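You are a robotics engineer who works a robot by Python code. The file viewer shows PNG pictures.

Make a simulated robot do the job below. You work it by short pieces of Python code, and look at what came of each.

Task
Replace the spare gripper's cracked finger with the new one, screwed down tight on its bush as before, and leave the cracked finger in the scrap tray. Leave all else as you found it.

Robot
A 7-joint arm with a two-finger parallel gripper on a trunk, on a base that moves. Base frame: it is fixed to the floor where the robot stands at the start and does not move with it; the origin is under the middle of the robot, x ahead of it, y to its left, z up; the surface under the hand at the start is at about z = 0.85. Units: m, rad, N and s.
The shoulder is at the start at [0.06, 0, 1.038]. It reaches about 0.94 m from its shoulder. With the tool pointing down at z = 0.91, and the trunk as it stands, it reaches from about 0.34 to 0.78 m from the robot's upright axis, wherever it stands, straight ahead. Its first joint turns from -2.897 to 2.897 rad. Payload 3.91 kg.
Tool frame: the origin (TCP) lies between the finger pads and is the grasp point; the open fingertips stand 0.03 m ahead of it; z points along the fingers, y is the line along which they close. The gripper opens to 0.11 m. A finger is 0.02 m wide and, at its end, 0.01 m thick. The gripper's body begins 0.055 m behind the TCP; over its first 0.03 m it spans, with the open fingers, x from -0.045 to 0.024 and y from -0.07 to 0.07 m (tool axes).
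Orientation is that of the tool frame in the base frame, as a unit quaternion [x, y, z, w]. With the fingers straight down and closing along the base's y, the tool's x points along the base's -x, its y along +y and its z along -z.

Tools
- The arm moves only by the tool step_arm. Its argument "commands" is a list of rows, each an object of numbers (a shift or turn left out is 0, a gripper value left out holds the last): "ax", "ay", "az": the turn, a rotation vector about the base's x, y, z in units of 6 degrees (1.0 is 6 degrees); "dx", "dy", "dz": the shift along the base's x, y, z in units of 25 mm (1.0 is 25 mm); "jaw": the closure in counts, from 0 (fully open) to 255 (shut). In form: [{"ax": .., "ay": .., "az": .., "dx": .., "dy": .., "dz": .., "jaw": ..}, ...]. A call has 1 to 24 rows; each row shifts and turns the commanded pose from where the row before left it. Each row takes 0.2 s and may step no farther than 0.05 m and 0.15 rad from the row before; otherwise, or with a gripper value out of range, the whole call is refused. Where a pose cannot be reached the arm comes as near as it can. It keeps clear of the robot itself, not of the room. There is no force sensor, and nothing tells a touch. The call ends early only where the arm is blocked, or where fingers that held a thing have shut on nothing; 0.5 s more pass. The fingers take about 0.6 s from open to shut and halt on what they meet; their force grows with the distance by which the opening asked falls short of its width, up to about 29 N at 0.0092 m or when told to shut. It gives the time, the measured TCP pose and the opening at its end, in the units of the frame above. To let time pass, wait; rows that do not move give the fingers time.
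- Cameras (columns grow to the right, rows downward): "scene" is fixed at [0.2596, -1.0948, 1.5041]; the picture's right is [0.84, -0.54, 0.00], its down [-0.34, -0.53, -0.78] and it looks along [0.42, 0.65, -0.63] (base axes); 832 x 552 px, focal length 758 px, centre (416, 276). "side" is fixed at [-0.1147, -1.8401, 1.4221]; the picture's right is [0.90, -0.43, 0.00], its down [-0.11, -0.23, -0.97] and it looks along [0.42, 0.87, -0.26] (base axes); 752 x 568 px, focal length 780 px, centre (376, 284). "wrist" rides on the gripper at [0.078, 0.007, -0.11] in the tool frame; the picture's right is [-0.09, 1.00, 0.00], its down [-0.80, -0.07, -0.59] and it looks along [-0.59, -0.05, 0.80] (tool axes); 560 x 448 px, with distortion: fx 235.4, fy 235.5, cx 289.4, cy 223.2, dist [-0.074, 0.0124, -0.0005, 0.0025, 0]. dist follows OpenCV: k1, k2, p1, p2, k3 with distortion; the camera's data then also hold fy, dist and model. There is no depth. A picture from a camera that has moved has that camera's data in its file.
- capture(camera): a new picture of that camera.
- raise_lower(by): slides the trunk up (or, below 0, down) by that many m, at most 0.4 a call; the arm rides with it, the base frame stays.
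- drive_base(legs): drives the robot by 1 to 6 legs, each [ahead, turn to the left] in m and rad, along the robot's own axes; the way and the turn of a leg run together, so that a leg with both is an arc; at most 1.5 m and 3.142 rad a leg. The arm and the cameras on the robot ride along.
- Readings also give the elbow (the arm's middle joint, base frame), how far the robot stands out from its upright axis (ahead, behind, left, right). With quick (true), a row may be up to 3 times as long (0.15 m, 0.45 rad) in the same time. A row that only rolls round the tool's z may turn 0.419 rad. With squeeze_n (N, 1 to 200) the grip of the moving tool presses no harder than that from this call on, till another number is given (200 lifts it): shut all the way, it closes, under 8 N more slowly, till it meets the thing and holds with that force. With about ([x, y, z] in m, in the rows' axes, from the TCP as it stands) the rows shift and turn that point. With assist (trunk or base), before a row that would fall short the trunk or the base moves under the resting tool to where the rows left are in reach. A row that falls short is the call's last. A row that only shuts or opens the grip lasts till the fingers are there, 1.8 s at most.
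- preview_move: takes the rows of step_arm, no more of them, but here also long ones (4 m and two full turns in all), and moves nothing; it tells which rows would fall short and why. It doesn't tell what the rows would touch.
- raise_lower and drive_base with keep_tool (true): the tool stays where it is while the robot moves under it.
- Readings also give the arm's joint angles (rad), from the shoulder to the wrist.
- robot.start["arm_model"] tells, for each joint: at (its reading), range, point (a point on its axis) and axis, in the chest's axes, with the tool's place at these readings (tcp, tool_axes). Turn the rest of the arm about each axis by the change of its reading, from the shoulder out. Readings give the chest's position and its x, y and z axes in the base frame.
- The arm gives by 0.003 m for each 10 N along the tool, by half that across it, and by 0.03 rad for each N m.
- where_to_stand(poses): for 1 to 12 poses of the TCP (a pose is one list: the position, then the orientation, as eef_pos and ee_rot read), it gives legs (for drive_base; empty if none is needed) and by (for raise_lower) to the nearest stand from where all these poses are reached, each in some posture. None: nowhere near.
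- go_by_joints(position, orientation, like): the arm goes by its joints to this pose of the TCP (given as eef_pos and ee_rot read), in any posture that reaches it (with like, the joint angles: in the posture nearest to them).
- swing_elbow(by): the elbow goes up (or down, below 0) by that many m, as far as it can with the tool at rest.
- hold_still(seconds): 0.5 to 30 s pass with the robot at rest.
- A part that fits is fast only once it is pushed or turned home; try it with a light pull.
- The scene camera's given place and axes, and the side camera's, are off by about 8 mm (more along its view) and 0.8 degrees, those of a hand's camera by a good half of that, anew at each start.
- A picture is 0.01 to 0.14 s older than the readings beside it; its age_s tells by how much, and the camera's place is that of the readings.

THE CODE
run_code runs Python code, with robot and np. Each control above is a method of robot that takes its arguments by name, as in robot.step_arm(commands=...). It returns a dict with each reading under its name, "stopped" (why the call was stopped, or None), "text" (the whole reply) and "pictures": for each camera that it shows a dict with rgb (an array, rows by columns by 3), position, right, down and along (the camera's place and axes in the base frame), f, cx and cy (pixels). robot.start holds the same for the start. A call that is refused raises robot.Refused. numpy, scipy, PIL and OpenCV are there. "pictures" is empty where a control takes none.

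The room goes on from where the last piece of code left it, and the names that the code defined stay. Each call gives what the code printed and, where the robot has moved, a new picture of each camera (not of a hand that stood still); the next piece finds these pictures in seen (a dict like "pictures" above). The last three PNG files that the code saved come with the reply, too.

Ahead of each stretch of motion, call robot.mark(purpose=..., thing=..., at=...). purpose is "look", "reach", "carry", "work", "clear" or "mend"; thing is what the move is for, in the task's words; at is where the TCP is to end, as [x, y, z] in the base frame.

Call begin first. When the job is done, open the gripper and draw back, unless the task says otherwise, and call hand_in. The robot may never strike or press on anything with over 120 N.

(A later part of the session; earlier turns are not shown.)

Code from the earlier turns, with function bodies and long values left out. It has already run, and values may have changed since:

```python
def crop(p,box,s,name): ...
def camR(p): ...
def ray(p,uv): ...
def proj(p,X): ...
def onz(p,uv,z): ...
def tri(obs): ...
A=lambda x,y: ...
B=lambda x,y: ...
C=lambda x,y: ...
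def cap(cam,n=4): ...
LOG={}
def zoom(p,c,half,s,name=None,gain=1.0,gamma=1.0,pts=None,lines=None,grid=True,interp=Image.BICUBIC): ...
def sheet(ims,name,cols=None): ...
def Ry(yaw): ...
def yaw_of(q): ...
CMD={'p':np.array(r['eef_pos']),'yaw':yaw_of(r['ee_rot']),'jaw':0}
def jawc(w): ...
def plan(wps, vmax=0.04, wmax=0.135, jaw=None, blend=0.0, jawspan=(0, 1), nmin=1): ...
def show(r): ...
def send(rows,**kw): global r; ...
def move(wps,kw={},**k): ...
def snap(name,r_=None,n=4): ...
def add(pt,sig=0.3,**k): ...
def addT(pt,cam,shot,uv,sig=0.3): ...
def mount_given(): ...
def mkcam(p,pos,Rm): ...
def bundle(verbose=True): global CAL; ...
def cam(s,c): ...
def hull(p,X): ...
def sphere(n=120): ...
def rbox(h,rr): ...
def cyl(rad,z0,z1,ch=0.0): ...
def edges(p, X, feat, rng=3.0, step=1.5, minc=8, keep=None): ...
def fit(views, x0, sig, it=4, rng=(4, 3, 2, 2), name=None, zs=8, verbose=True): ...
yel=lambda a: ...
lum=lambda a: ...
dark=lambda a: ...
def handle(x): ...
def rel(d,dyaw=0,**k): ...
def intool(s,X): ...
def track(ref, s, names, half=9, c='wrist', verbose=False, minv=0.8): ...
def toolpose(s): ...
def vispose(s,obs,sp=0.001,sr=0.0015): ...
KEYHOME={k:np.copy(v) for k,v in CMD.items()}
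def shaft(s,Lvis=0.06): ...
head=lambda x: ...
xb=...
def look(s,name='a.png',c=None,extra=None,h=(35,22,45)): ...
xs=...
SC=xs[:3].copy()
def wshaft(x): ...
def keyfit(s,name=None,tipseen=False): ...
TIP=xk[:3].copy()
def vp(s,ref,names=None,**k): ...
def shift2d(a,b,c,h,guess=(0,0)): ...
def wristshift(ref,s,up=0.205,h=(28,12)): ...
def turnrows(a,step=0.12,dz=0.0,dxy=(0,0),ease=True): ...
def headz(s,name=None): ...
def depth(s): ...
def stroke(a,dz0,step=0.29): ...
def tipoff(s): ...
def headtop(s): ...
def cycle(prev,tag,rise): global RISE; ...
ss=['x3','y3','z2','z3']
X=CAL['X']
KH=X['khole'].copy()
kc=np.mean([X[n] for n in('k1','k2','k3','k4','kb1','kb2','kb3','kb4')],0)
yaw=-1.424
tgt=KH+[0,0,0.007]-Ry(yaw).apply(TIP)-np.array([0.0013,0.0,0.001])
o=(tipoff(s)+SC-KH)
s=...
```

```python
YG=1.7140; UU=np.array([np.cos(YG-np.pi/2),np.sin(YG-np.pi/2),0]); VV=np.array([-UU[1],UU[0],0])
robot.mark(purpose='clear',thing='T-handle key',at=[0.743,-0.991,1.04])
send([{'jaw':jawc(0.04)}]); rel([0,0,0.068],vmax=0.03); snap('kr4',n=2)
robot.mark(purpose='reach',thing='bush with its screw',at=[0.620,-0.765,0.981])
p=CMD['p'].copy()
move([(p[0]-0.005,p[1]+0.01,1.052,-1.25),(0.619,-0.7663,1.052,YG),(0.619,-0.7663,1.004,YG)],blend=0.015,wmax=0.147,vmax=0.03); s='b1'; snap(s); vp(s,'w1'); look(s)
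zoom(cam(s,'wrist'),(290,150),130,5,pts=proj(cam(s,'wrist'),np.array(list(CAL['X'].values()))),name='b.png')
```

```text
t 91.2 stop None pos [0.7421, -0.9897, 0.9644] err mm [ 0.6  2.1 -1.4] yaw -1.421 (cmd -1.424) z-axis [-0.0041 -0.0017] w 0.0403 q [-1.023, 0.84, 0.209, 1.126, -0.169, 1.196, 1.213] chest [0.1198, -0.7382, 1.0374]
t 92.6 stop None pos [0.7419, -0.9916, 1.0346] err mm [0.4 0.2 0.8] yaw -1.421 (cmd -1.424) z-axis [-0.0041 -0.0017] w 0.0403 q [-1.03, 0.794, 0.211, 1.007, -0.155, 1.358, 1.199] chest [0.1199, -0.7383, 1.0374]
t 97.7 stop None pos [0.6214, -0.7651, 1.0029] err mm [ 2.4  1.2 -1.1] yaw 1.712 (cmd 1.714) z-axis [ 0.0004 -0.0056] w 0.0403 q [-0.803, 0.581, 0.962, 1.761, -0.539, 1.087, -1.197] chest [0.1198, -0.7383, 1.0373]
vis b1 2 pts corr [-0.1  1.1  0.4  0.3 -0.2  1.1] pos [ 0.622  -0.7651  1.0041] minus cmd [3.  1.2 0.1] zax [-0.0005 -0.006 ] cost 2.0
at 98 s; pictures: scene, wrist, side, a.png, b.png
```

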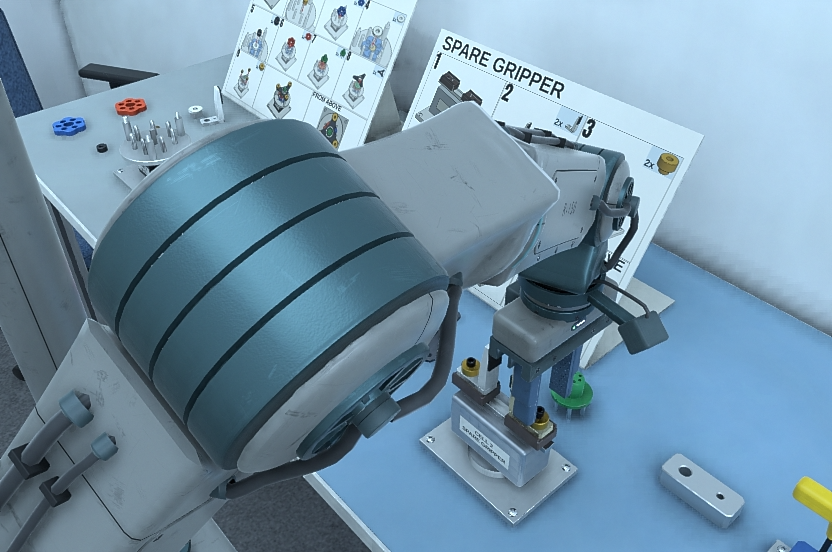

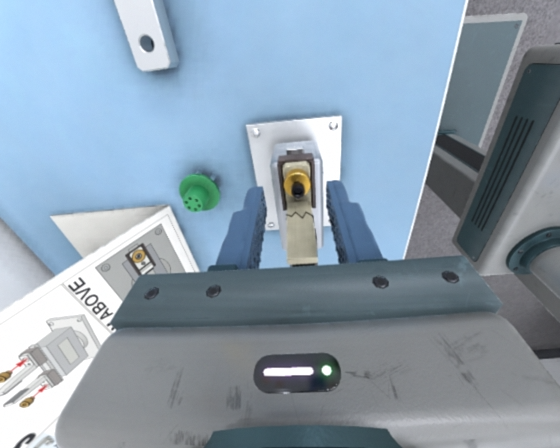

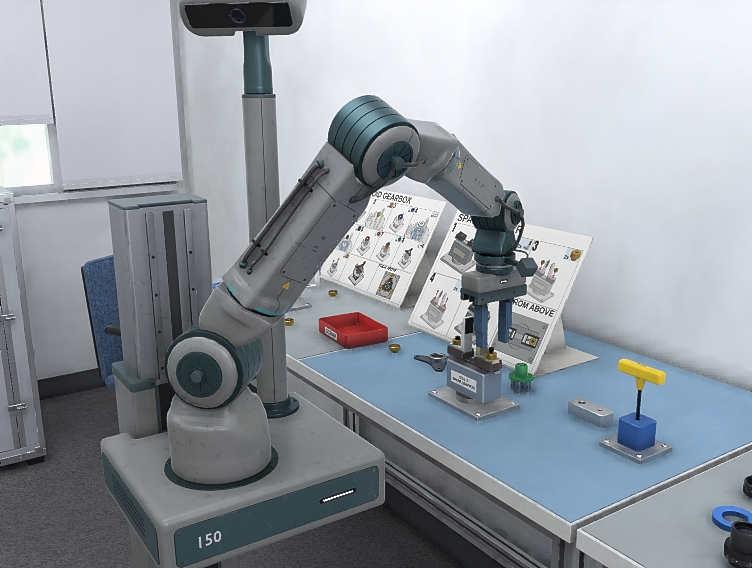

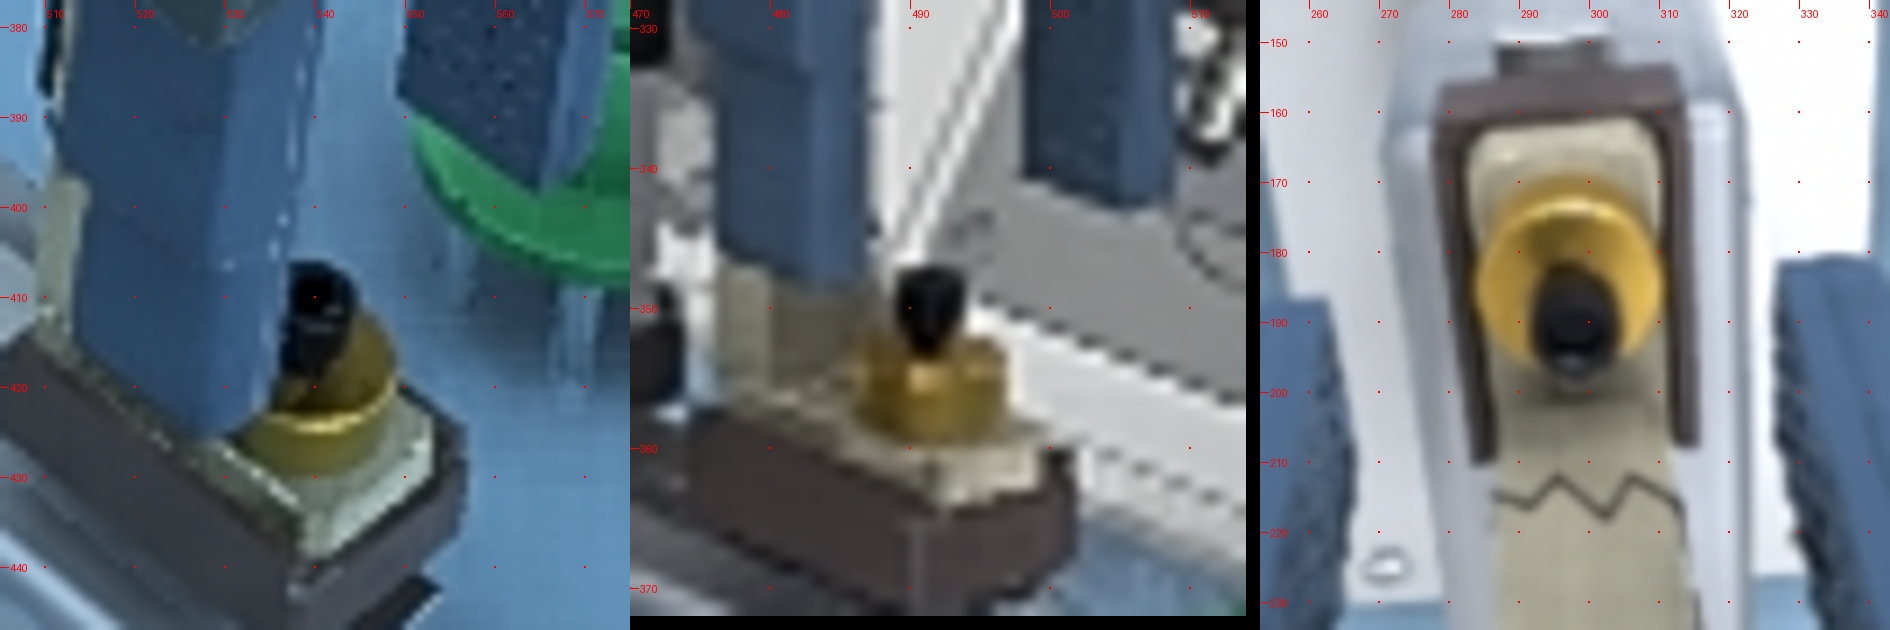

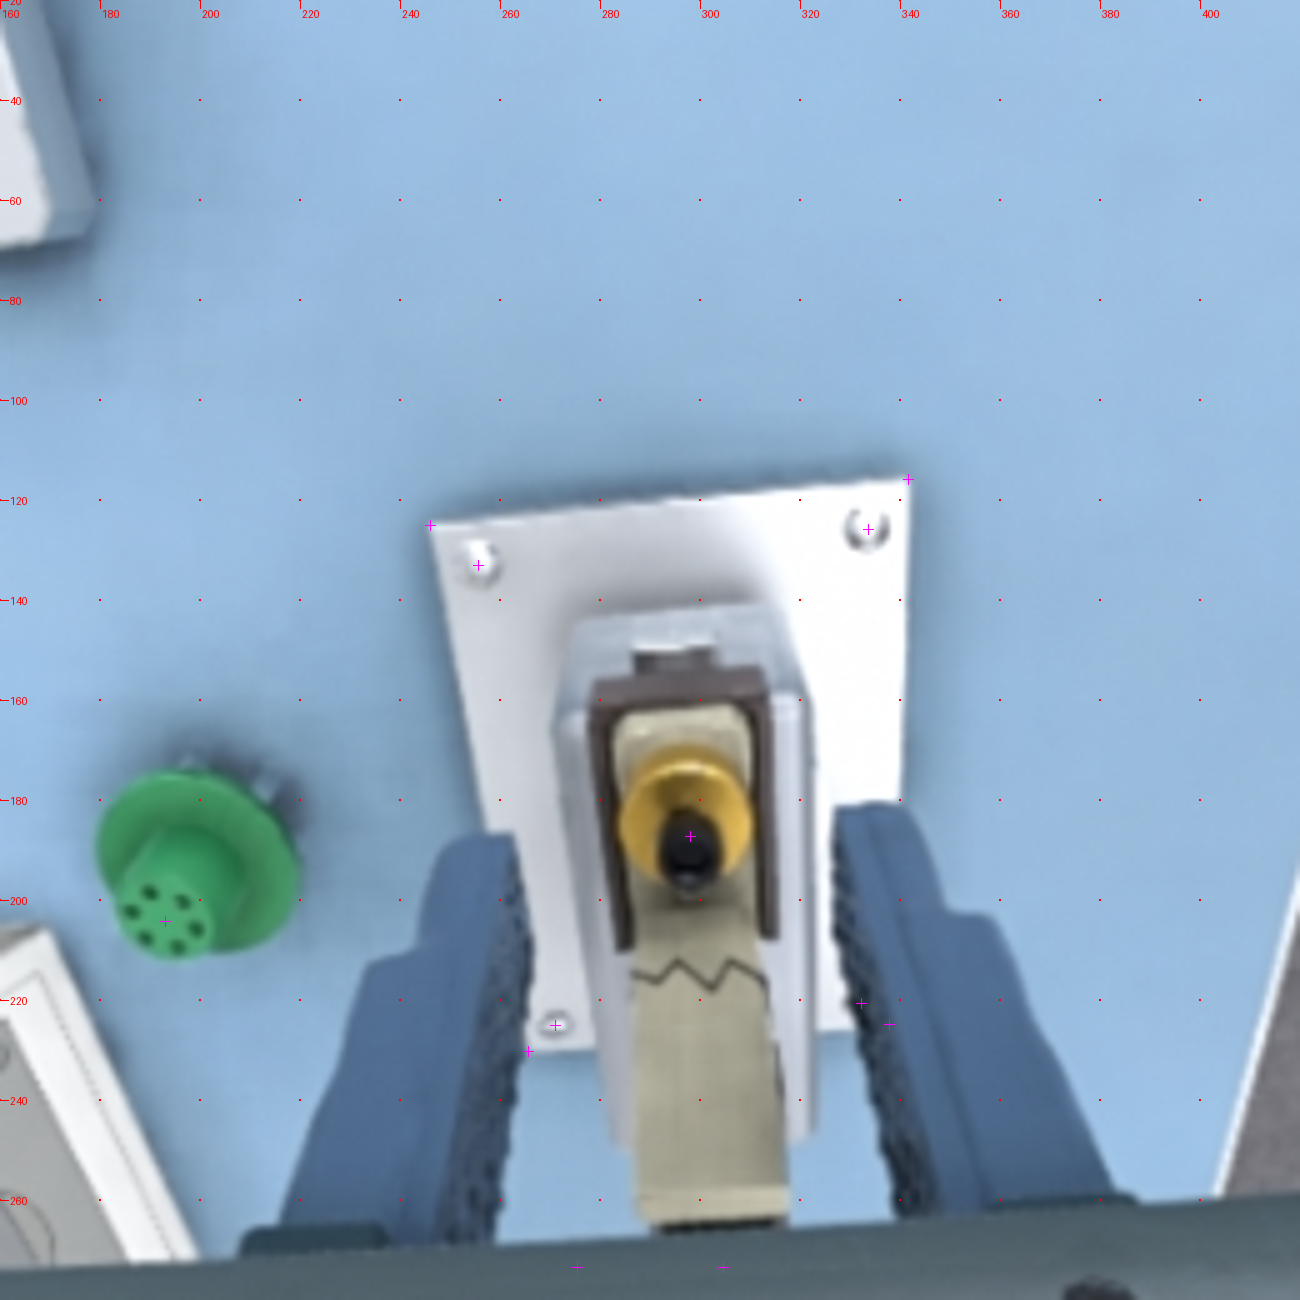

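```python
add('c3',b1=(245.9,124.9),sig=.5); add('c2',b1=(342.2,115.7),sig=.5); add('b3',b1=(255.8,132.7)); add('b2',b1=(333.4,125.6)); add('b4',b1=(270.9,224.8)); add('green',b1=(192.8,204.1),sig=.2)
addT('T--','scene','b1',(549.1,388.0)); addT('T+-','scene','b1',(564.8,398.7)); addT('T--','side','b1',(498.2,340.7),.4); addT('T+-','wrist','b1',(262.6,186.5)); addT('T++','wrist','b1',(326.8,181.3))
ob=track('u1','b1',['holeB'],half=12,verbose=True)
for n,uv in ob.items(): add(n,b1=tuple(uv),sig=.5)
bundle(False); print(CAL['tp'],CAL['mt'],toolpose('b1'))
xs=fit([(cam('start','scene'),head,dark,None),(cam('start','side'),head,dark,None),(cam('w1','wrist'),head,dark,None),(cam('u1','wrist'),head,dark,lambda q,n:n[1]<0.5)],xs,[.002,.002,.002,.001,.001],rng=(2,)); SC=xs[:3].copy()
sat=lambda a:200*(a[...,0]-a[...,2])/(a[...,0]+a[...,2]+20)
xb=fit([(cam('start','scene'),head,sat,None),(cam('start','side'),head,sat,lambda q,n:n[1]>-.3),(cam('w1','wrist'),head,sat,None),(cam('b1','wrist'),head,sat,lambda q,n:n[1]<.7),(cam('u1','wrist'),head,sat,lambda q,n:n[1]<.7)],xb,[.002,.002,.002,.001,.003],rng=(3,2),name='c.png')
print(intool('b1',xb[:3]),CAL['X']['holeB'],CAL['X']['holeS'])
```

```text
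holeB 0.98 [ 0.625 -0.25 ]
[ 0.0096  0.0009  0.03    0.0235  0.0252  0.0459 -0.0641  0.0256  0.0065
 -0.0883] [ 0.0802  0.0035 -0.1088] (array([ 0.622 , -0.7652,  1.0036]), array([[ 0.1413, -0.99  , -0.0003],
       [-0.99  , -0.1413, -0.0054],
       [ 0.0053,  0.0011, -1.    ]]))
fit [0.62011, -0.76564, 0.96369, 0.00449, 0.00614] sd mm [0.07 0.06 0.2  0.06 0.3 ] [(23, 0.07, 0.1), (12, -0.16, 0.18), (23, 0.0, 0.09), (15, -0.05, 0.13)]
fit [0.62009, -0.76564, 0.95909, 0.00933, 0.00966] sd mm [0.05 0.05 0.25 0.05 0.34] [(44, -0.19, 0.28), (15, -0.02, 0.16), (44, 0.07, 0.14), (42, -0.09, 0.28), (33, 0.9, 0.9)]
[-0.0001  0.0019  0.0445] [ 0.7534 -0.8512  0.8718] [ 0.7592 -0.8909  0.8718]
at 98 s; pictures: c.png
```

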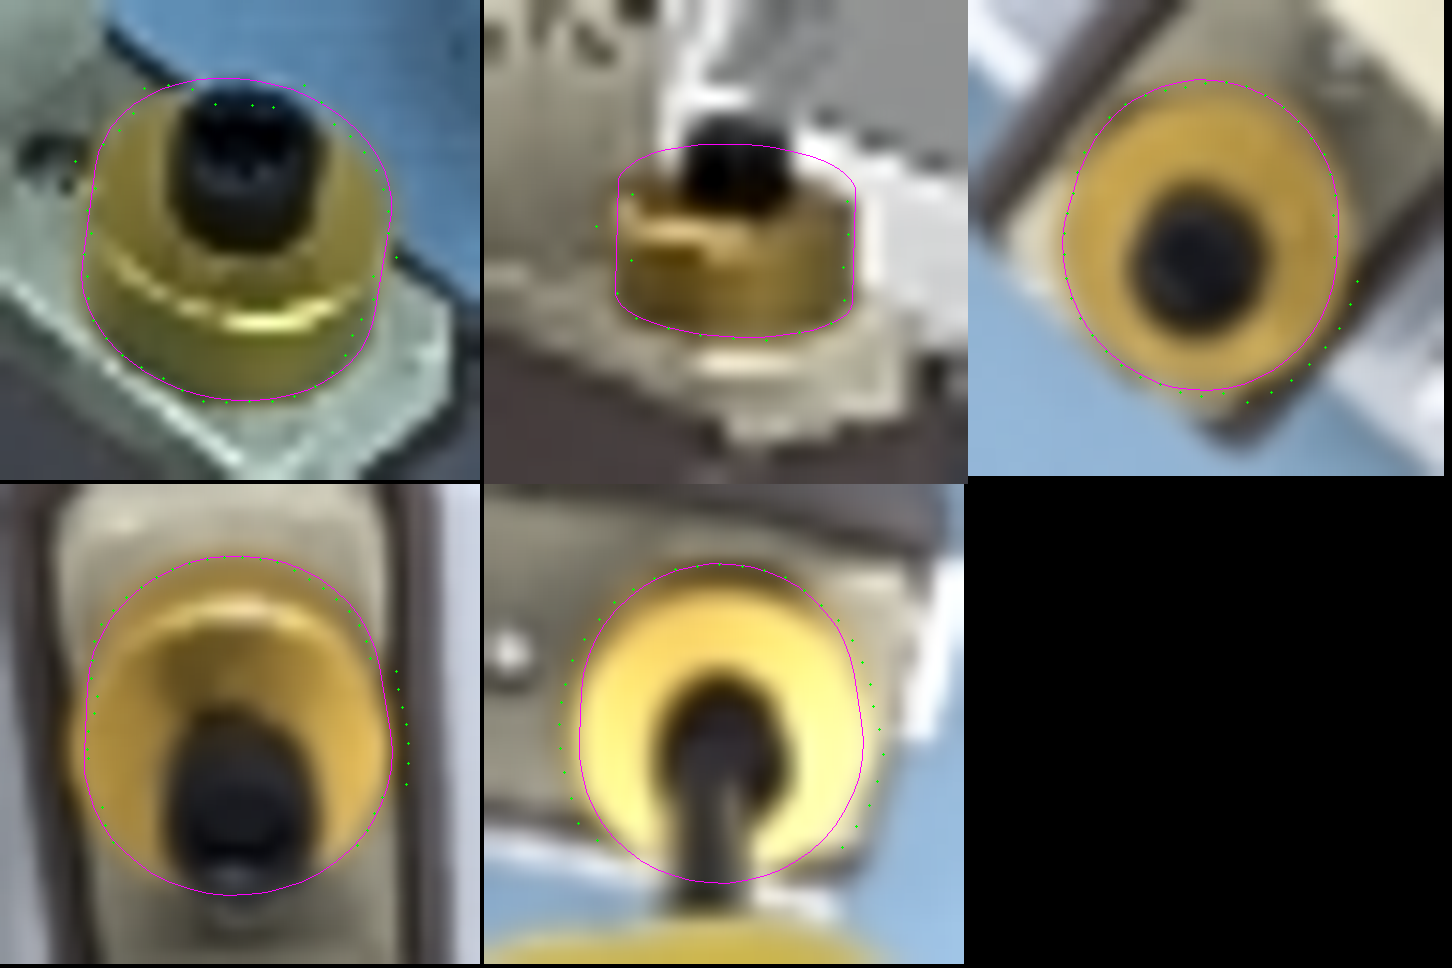

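```python
rel(-0.0016*UU+[0,0,-0.0228],vmax=0.012,jaw=jawc(0.03)); s='b2'; snap(s); vp(s,'b1'); print(intool(s,[*SC[:2],0.9495])); look(s)
```

```text
t 98.7 stop None pos [0.6193, -0.7658, 0.9813] err mm [1.9 0.7 0.1] yaw 1.712 (cmd 1.714) z-axis [ 0.0004 -0.0056] w 0.0304 q [-0.805, 0.614, 0.958, 1.798, -0.583, 1.042, -1.161] chest [0.1199, -0.7382, 1.0374]
vis b2 5 pts corr [-0.  -0.2 -0.3  0.1  0.2  0.2] pos [ 0.6195 -0.7655  0.981 ] minus cmd [ 2.1  1.  -0.2] zax [-0.     -0.0051] cost 1.2
[ 0.0001 -0.0006  0.0315]
at 99 s; pictures: scene, wrist, side, a.png
```

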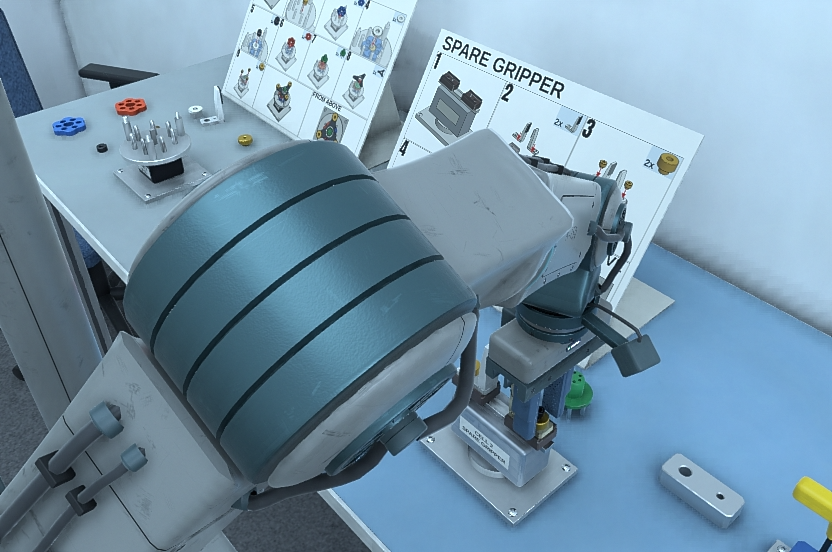

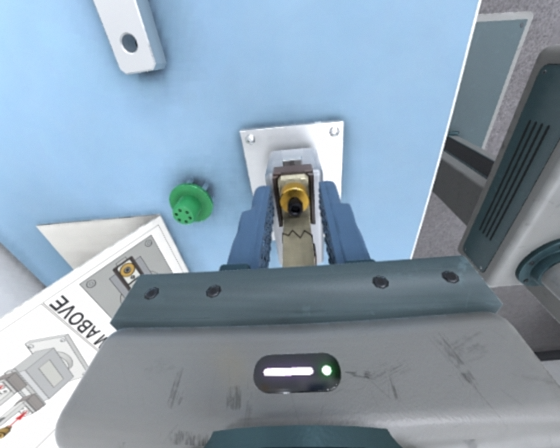

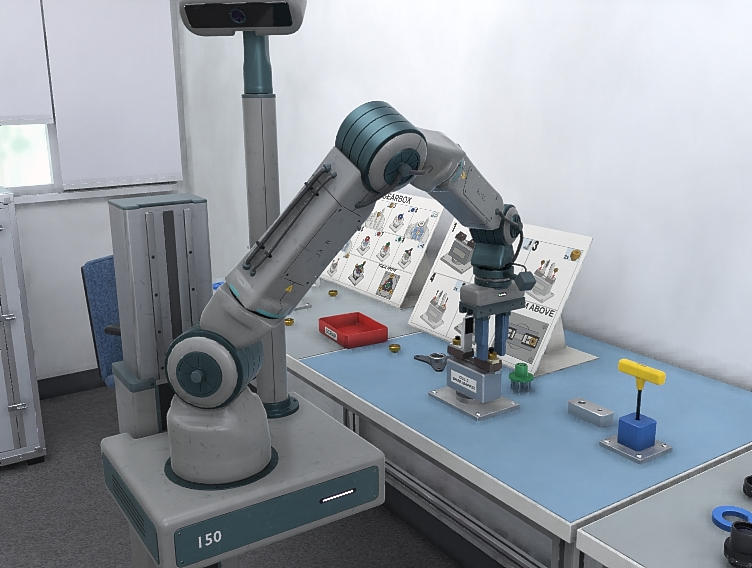

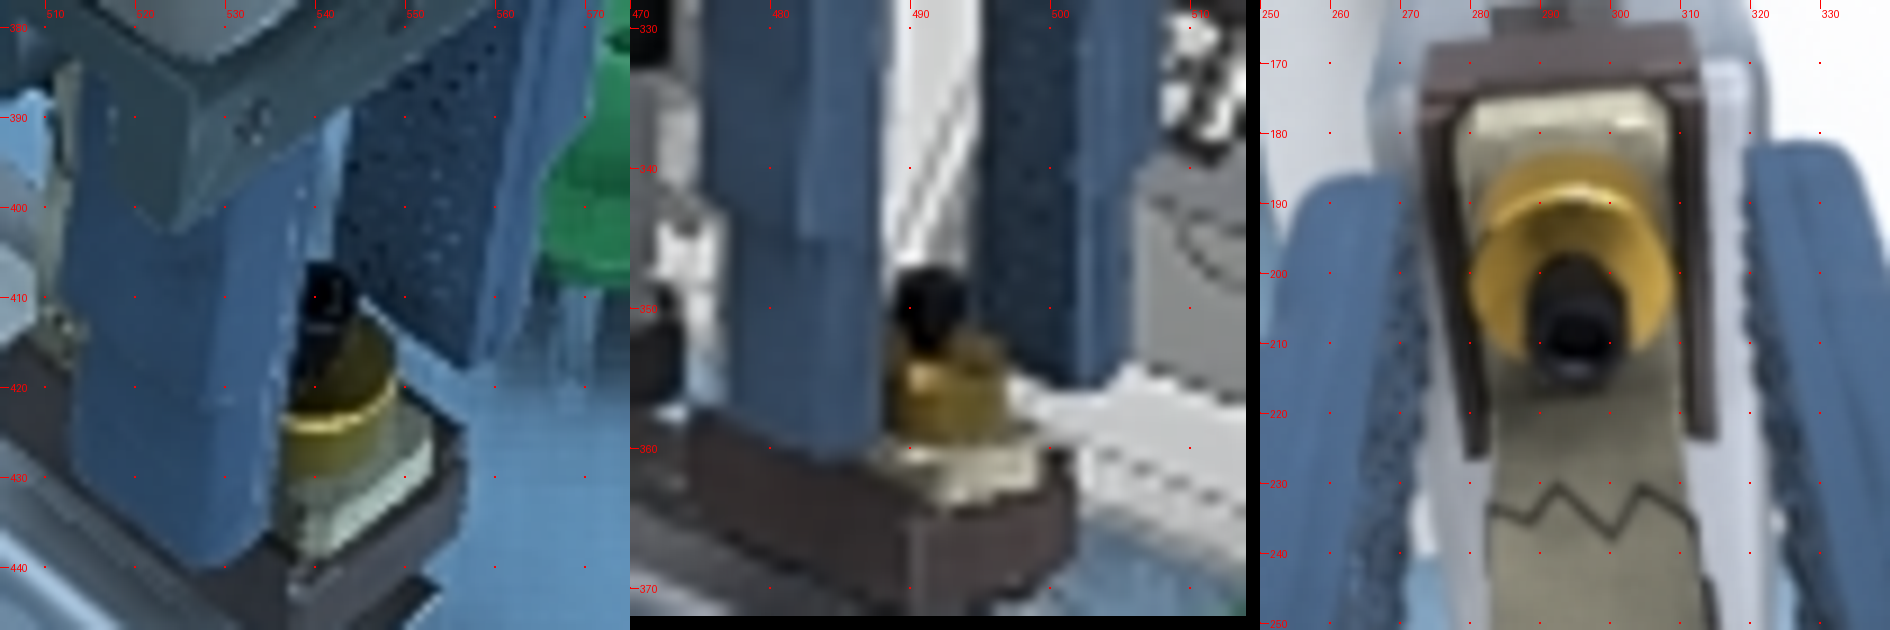

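```python
send([{'dx':0.0004/0.025,'jaw':255},{},{}]); s='b3'; snap(s); vp(s,'b1'); print(intool(s,[*SC[:2],0.9495])); BUSHHOME={k:np.copy(v) for k,v in CMD.items()}; look(s,'b.png')
robot.mark(purpose='carry',thing='bush with its screw',at=[0.753,-0.851,0.903])
rel([0,0,0.011],vmax=0.004); s='b4'; snap(s); vp(s,'b1'); look(s)
```

```text
t 100.0 stop None pos [0.6188, -0.7658, 0.9812] err mm [1.  0.7 0. ] yaw 1.711 (cmd 1.714) z-axis [ 0.0017 -0.0041] w 0.0187 q [-0.805, 0.613, 0.958, 1.799, -0.585, 1.042, -1.161] chest [0.1198, -0.7383, 1.0374]
vis b3 5 pts corr [-0.5 -0.  -0.2 -0.   0.1  0.4] pos [ 0.619  -0.7656  0.981 ] minus cmd [ 1.2  1.  -0.2] zax [ 0.0009 -0.0053] cost 0.3
[ 0.     -0.0011  0.0315]
t 101.3 stop None pos [0.6182, -0.7644, 0.9921] err mm [ 0.4  2.1 -0.1] yaw 1.712 (cmd 1.714) z-axis [ 0.0004 -0.0056] w 0.0187 q [-0.796, 0.599, 0.972, 1.787, -0.565, 1.065, -1.173] chest [0.1197, -0.7382, 1.0374]
vis b4 5 pts corr [ 0.2  0.1  0.1 -0.   0.2 -0.4] pos [ 0.6184 -0.7646  0.9919] minus cmd [ 0.6  2.  -0.3] zax [-0.0007 -0.0053] cost 1.9
at 101 s; pictures: scene, wrist, side, b.png, a.png
```

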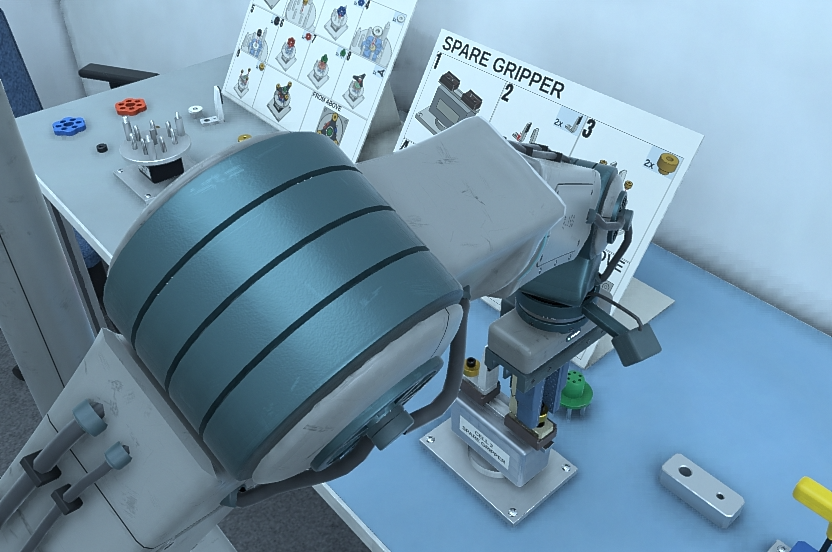

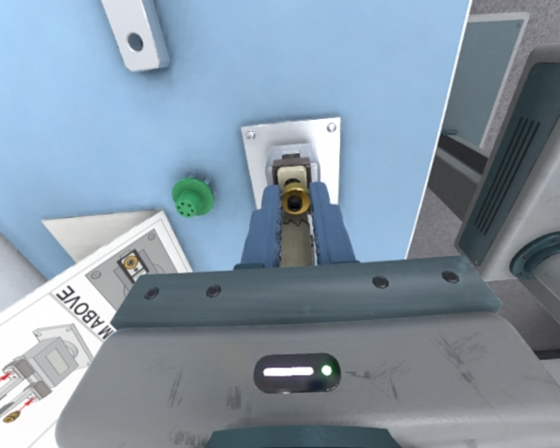

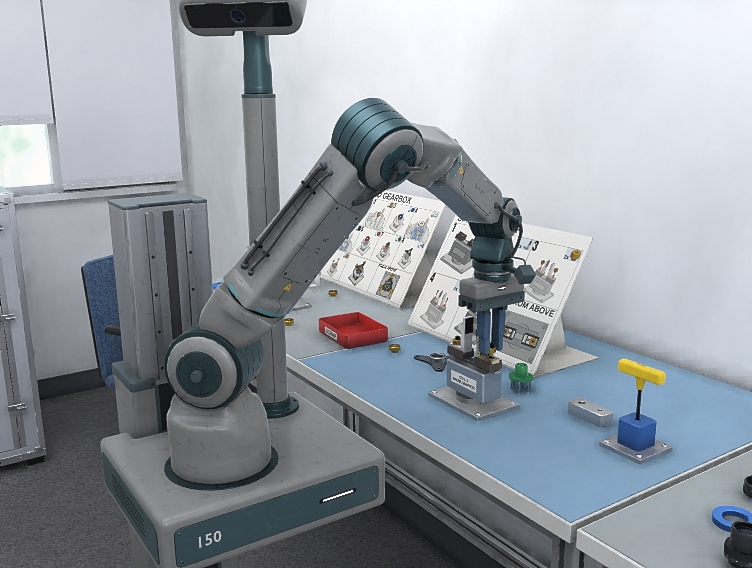

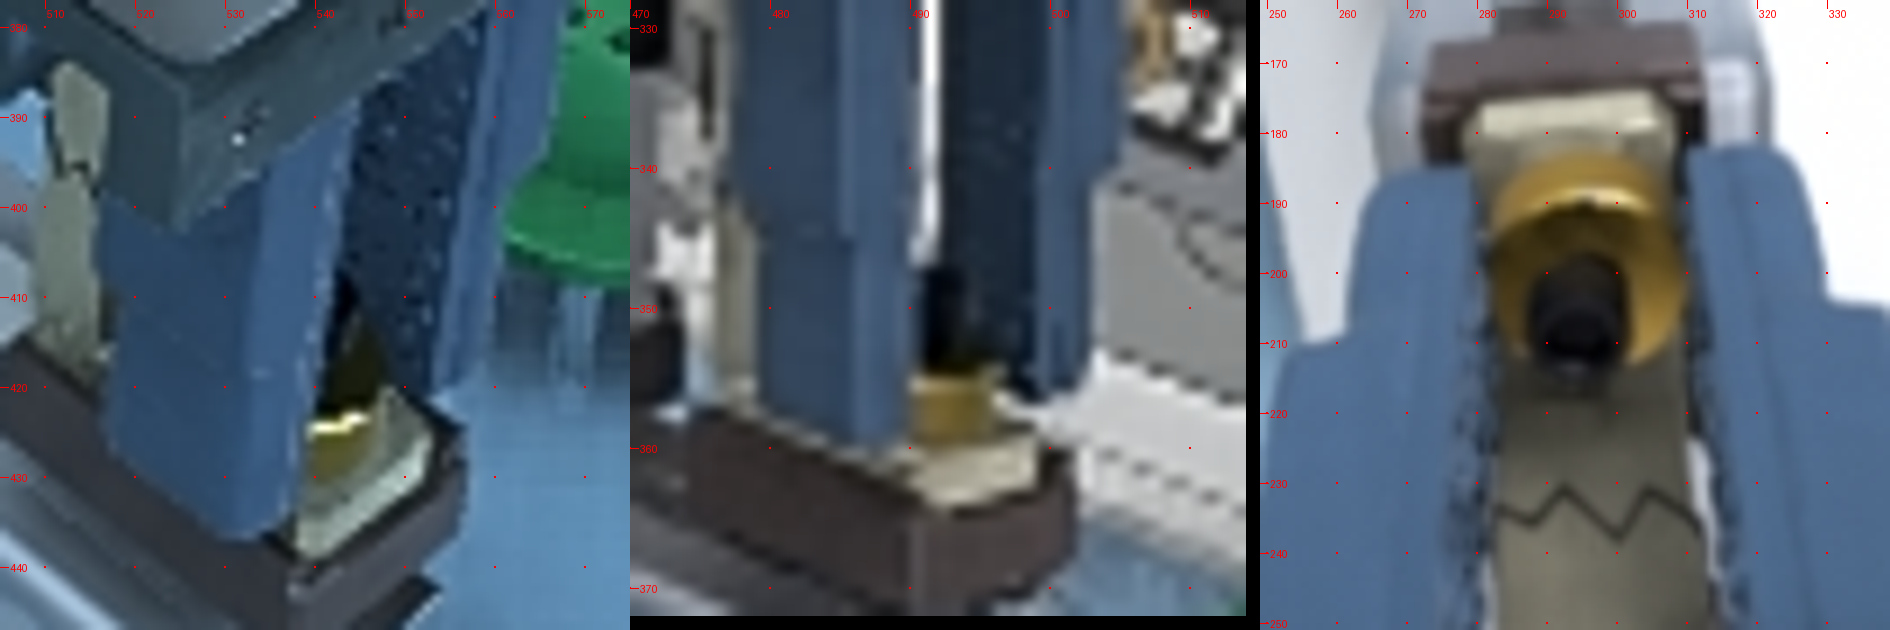

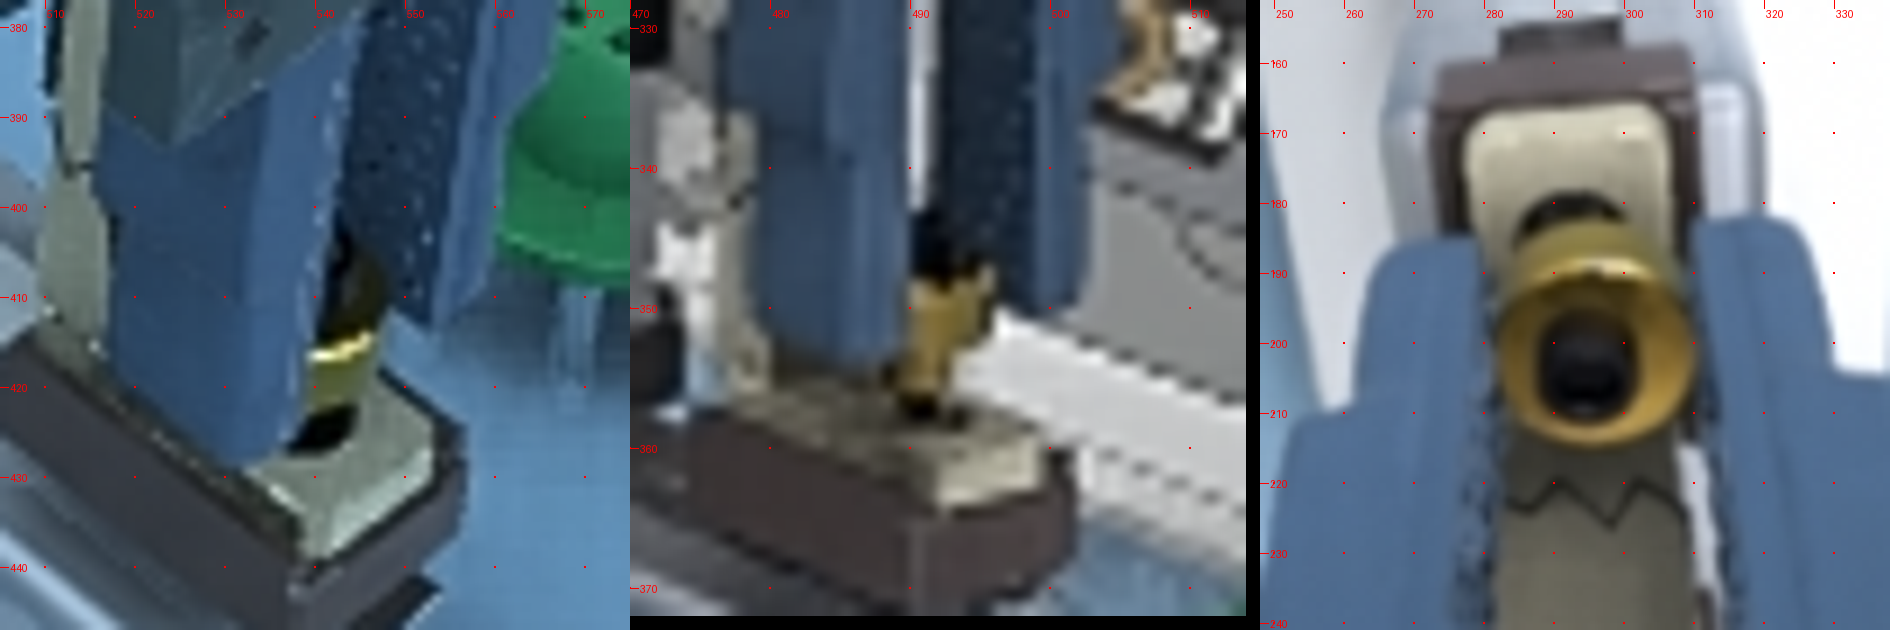

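```python
rel([0.0005,-0.001,0.024],vmax=0.012); s='b5'; snap(s); vp(s,'b1'); look(s,c=SC+[0,0,0.008])
t,R=toolpose(s)
sheet([zoom(cam(s,k),proj(cam(s,k),t+R@[0,0,0.04])[0],h,z,pts=proj(cam(s,k),np.array([t+R@[0,0,zz] for zz in np.arange(0.03,0.0601,0.005)]))) for k,h,z in(('scene',22,16),('side',16,22))],'b.png')
```

```text
t 102.1 stop None pos [0.6186, -0.7666, 1.0155] err mm [ 0.3  0.9 -0.7] yaw 1.712 (cmd 1.714) z-axis [ 0.0004 -0.0056] w 0.0187 q [-0.775, 0.569, 0.997, 1.759, -0.534, 1.112, -1.199] chest [0.1197, -0.7382, 1.0374]
vis b5 4 pts corr [-0.1  0.8 -0.   0.2  0.1 -0.2] pos [ 0.6185 -0.7661  1.0157] minus cmd [ 0.2  1.4 -0.5] zax [-0.0011 -0.0057] cost 0.8
at 102 s; pictures: scene, wrist, side, a.png, b.png
```

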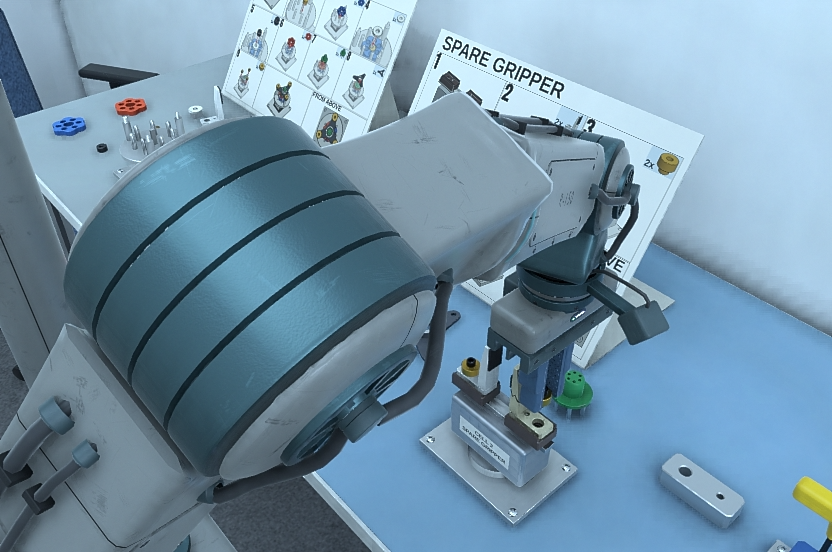

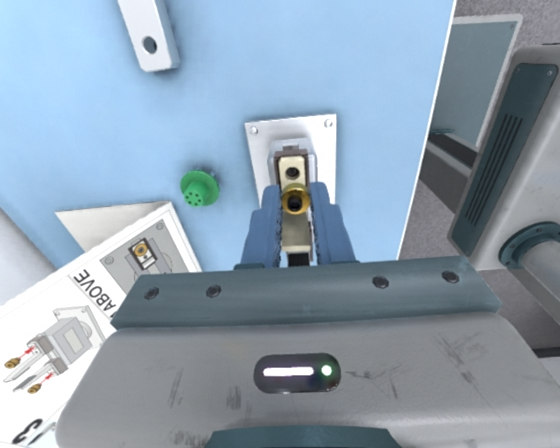

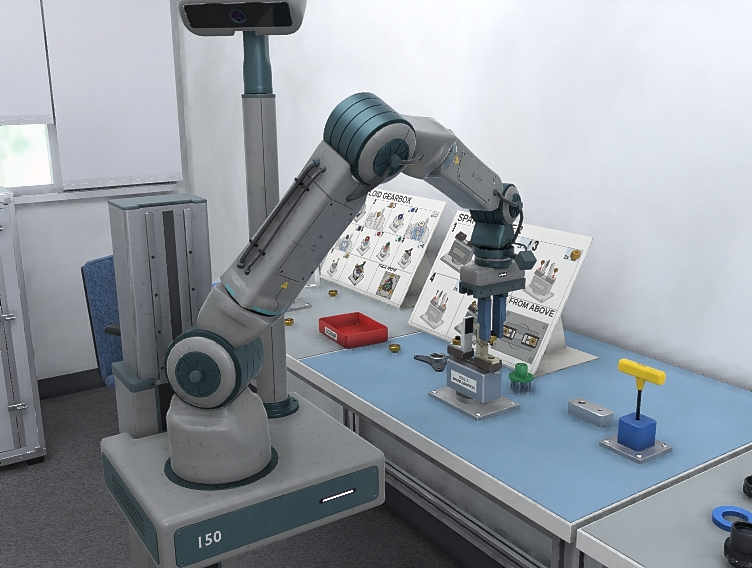

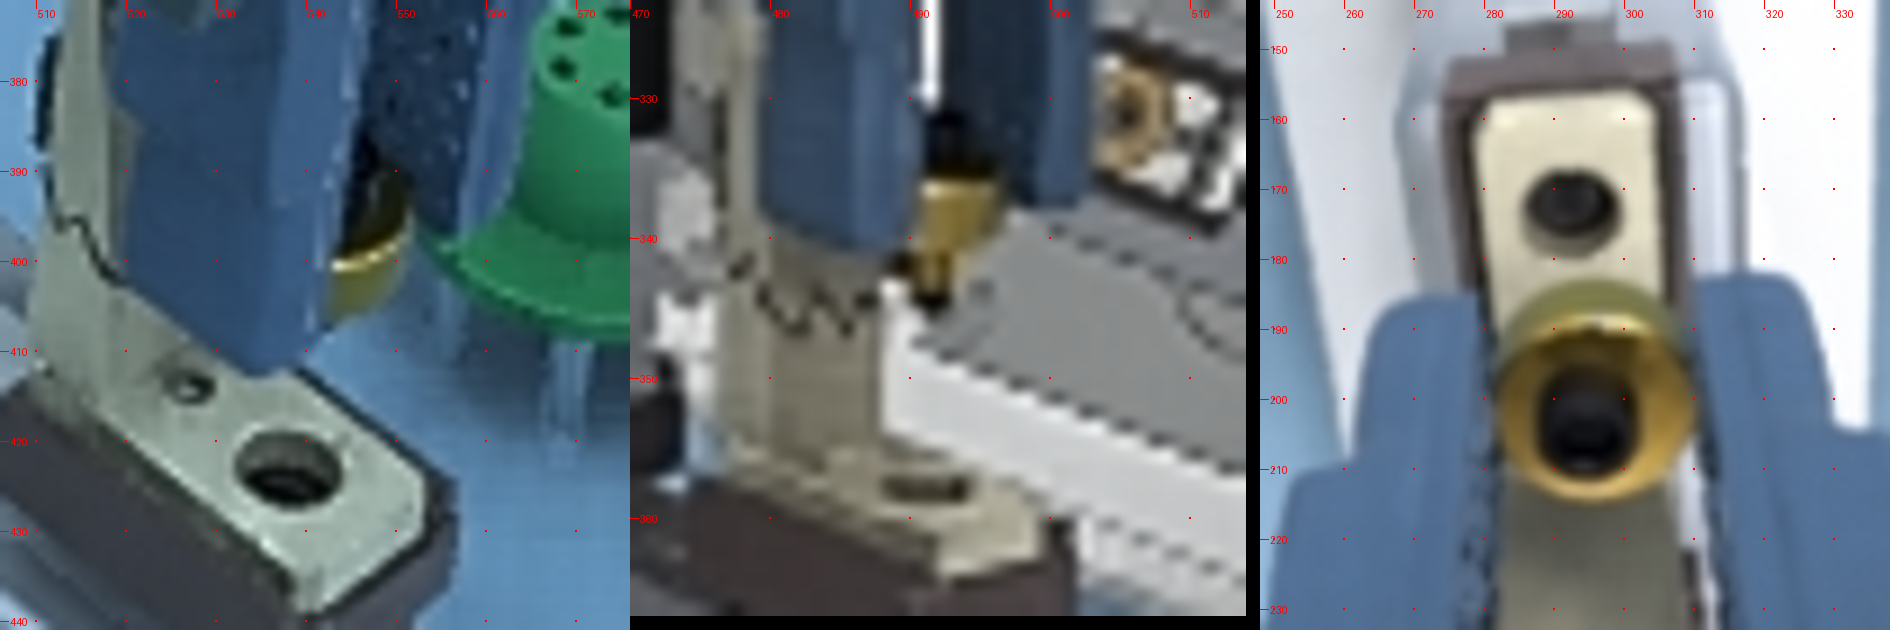

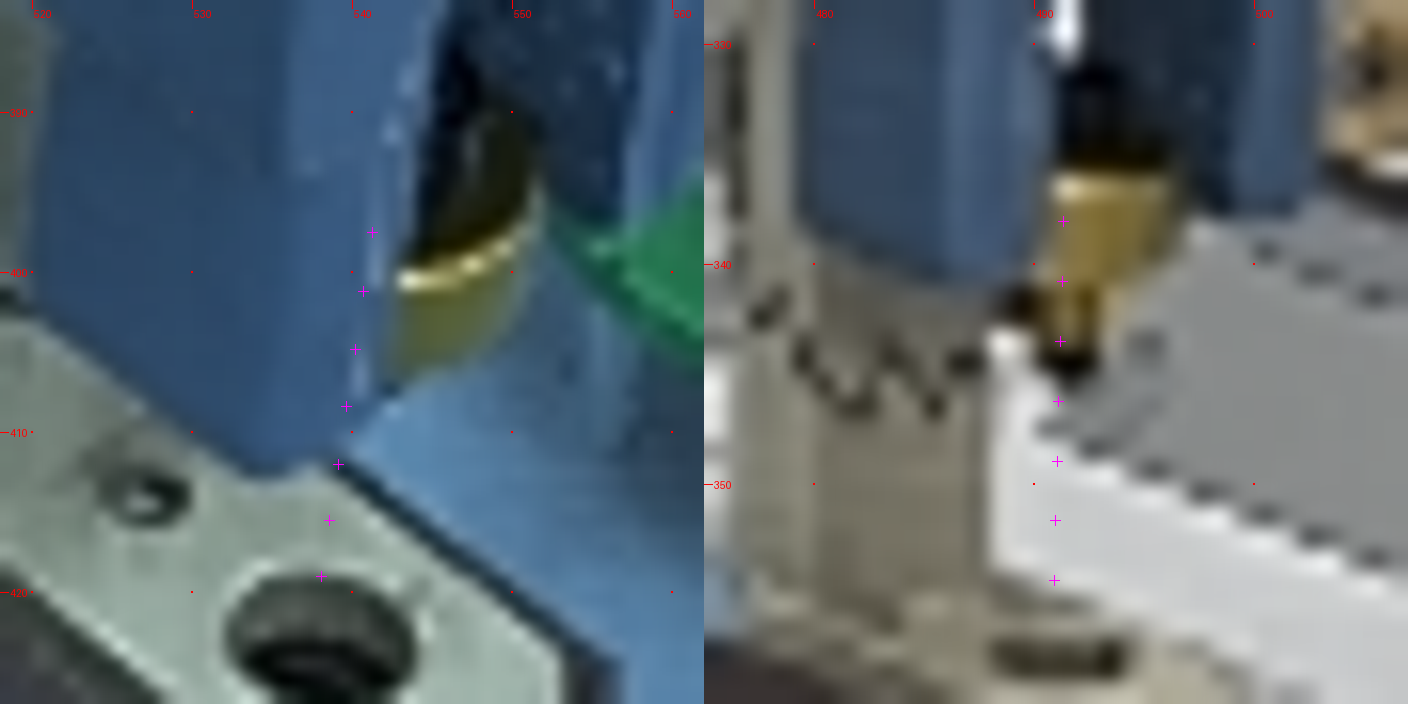

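```python
def tcyl(s,z1,h):
    t,R=toolpose(s); return lambda x:t+(cyl(x[2],z1-h,z1)+[x[0],x[1],0])@R.T
xbt=fit([(cam('b5','wrist'),tcyl('b5',0.0315,0.008),yel,None)],[0,0,0.0095],[.002,.002,.0005],name='c.png')
xb2=fit([(cam('b2','wrist'),tcyl('b2',0.0315,0.008),yel,lambda q,n:n[1]<.7)],[0,0,0.0095],[.002,.002,.0005])
fit([(cam('b5','wrist'),tcyl('b5',0.0235,0.006),dark,None)],[0,0,0.0047],[.002,.002,.0005])
p=cam('start','side'); t,R=toolpose('start')
zoom(p,(210,150),25,12,'a.png',pts=proj(p,np.array([t+R@[x,0.0035,z] for x in(0.08,0.1,0.12) for z in(-0.09,-0.1,-0.11)])))
p=cam('b5','scene'); t,R=toolpose('b5')
zoom(p,(640,320),40,10,'b.png',pts=proj(p,np.array([t+R@[x,y,z] for x,z in((0.089,-0.102),(0.104,-0.122)) for y in(-0.02,0,0.02)])))
```

```text
fit [-0.00175, -0.00024, 0.00882] sd mm [0.08 0.06 0.05] [(56, -0.06, 0.28)]
fit [2e-05, -0.0008, 0.00956] sd mm [0.08 0.05 0.05] [(48, 0.08, 0.17)]
fit [0.0004, -0.00063, 0.00461] sd mm [0.07 0.05 0.04] [(35, -0.02, 0.13)]
at 102 s; pictures: c.png, a.png, b.png
```

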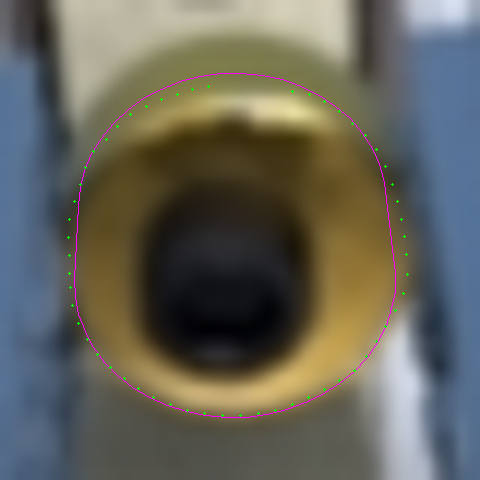

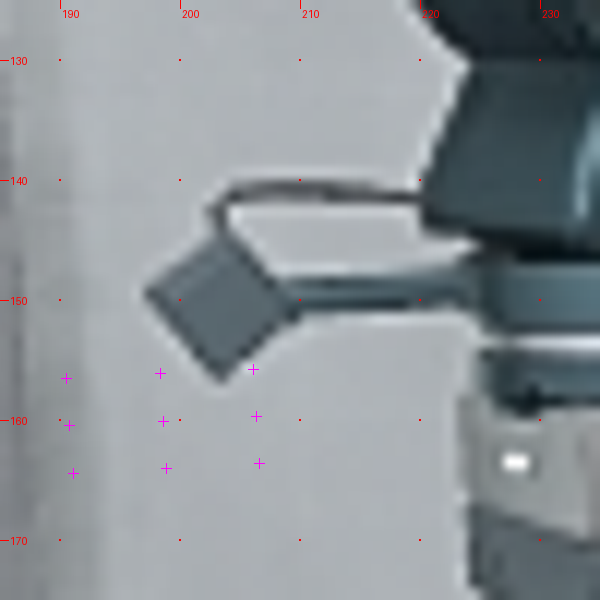

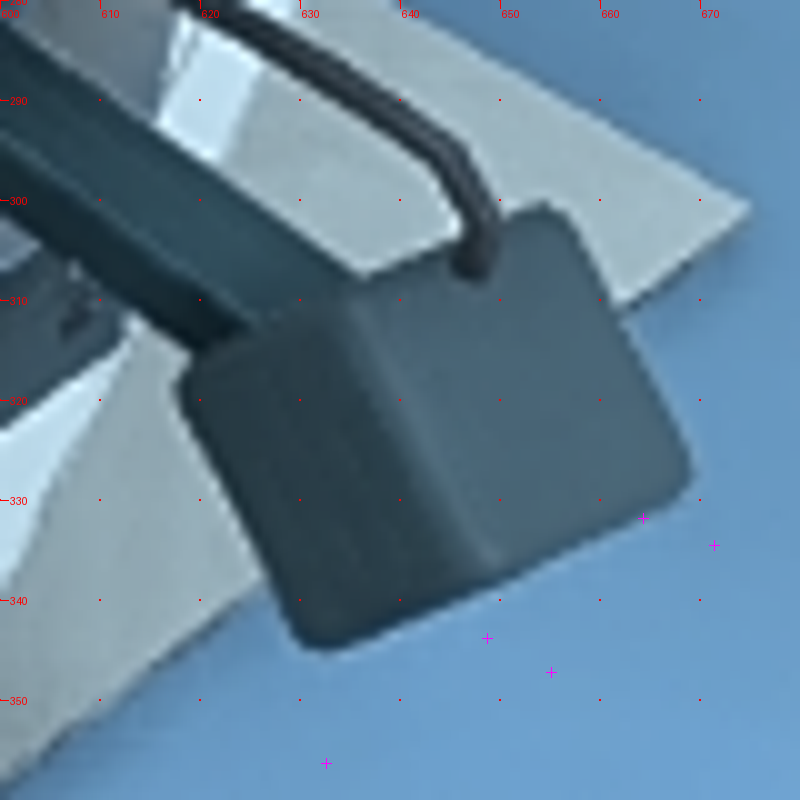

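```python
HB=CAL['X']['holeB'].copy(); BT=np.array([0.0,-0.0002,0.0315])
tgt=HB+[0,0,0.018]-Ry(YG).apply(BT)-np.array([0.0015,0.0008,0.0]); print(tgt)
move([(0.66,-0.80,1.015,YG),(tgt[0],tgt[1],0.965,YG),(*tgt,YG)],blend=0.03,vmax=0.028); s='b6'; snap(s); look(s,c=HB)
zoom(cam(s,'wrist'),(300,135),(200,135),4,pts=proj(cam(s,'wrist'),np.array(list(CAL['X'].values()))),name='b.png')
```

```text
[ 0.7518 -0.852   0.9213]
t 104.5 stop None pos [0.7503, -0.8501, 0.9218] err mm [-1.5  1.9  0.5] yaw 1.712 (cmd 1.714) z-axis [ 0.0004 -0.0056] w 0.0187 q [-0.923, 0.97, 0.808, 1.271, -0.703, 1.187, -1.381] chest [0.1198, -0.7382, 1.0374]
at 104 s; pictures: scene, wrist, side, a.png, b.png
```

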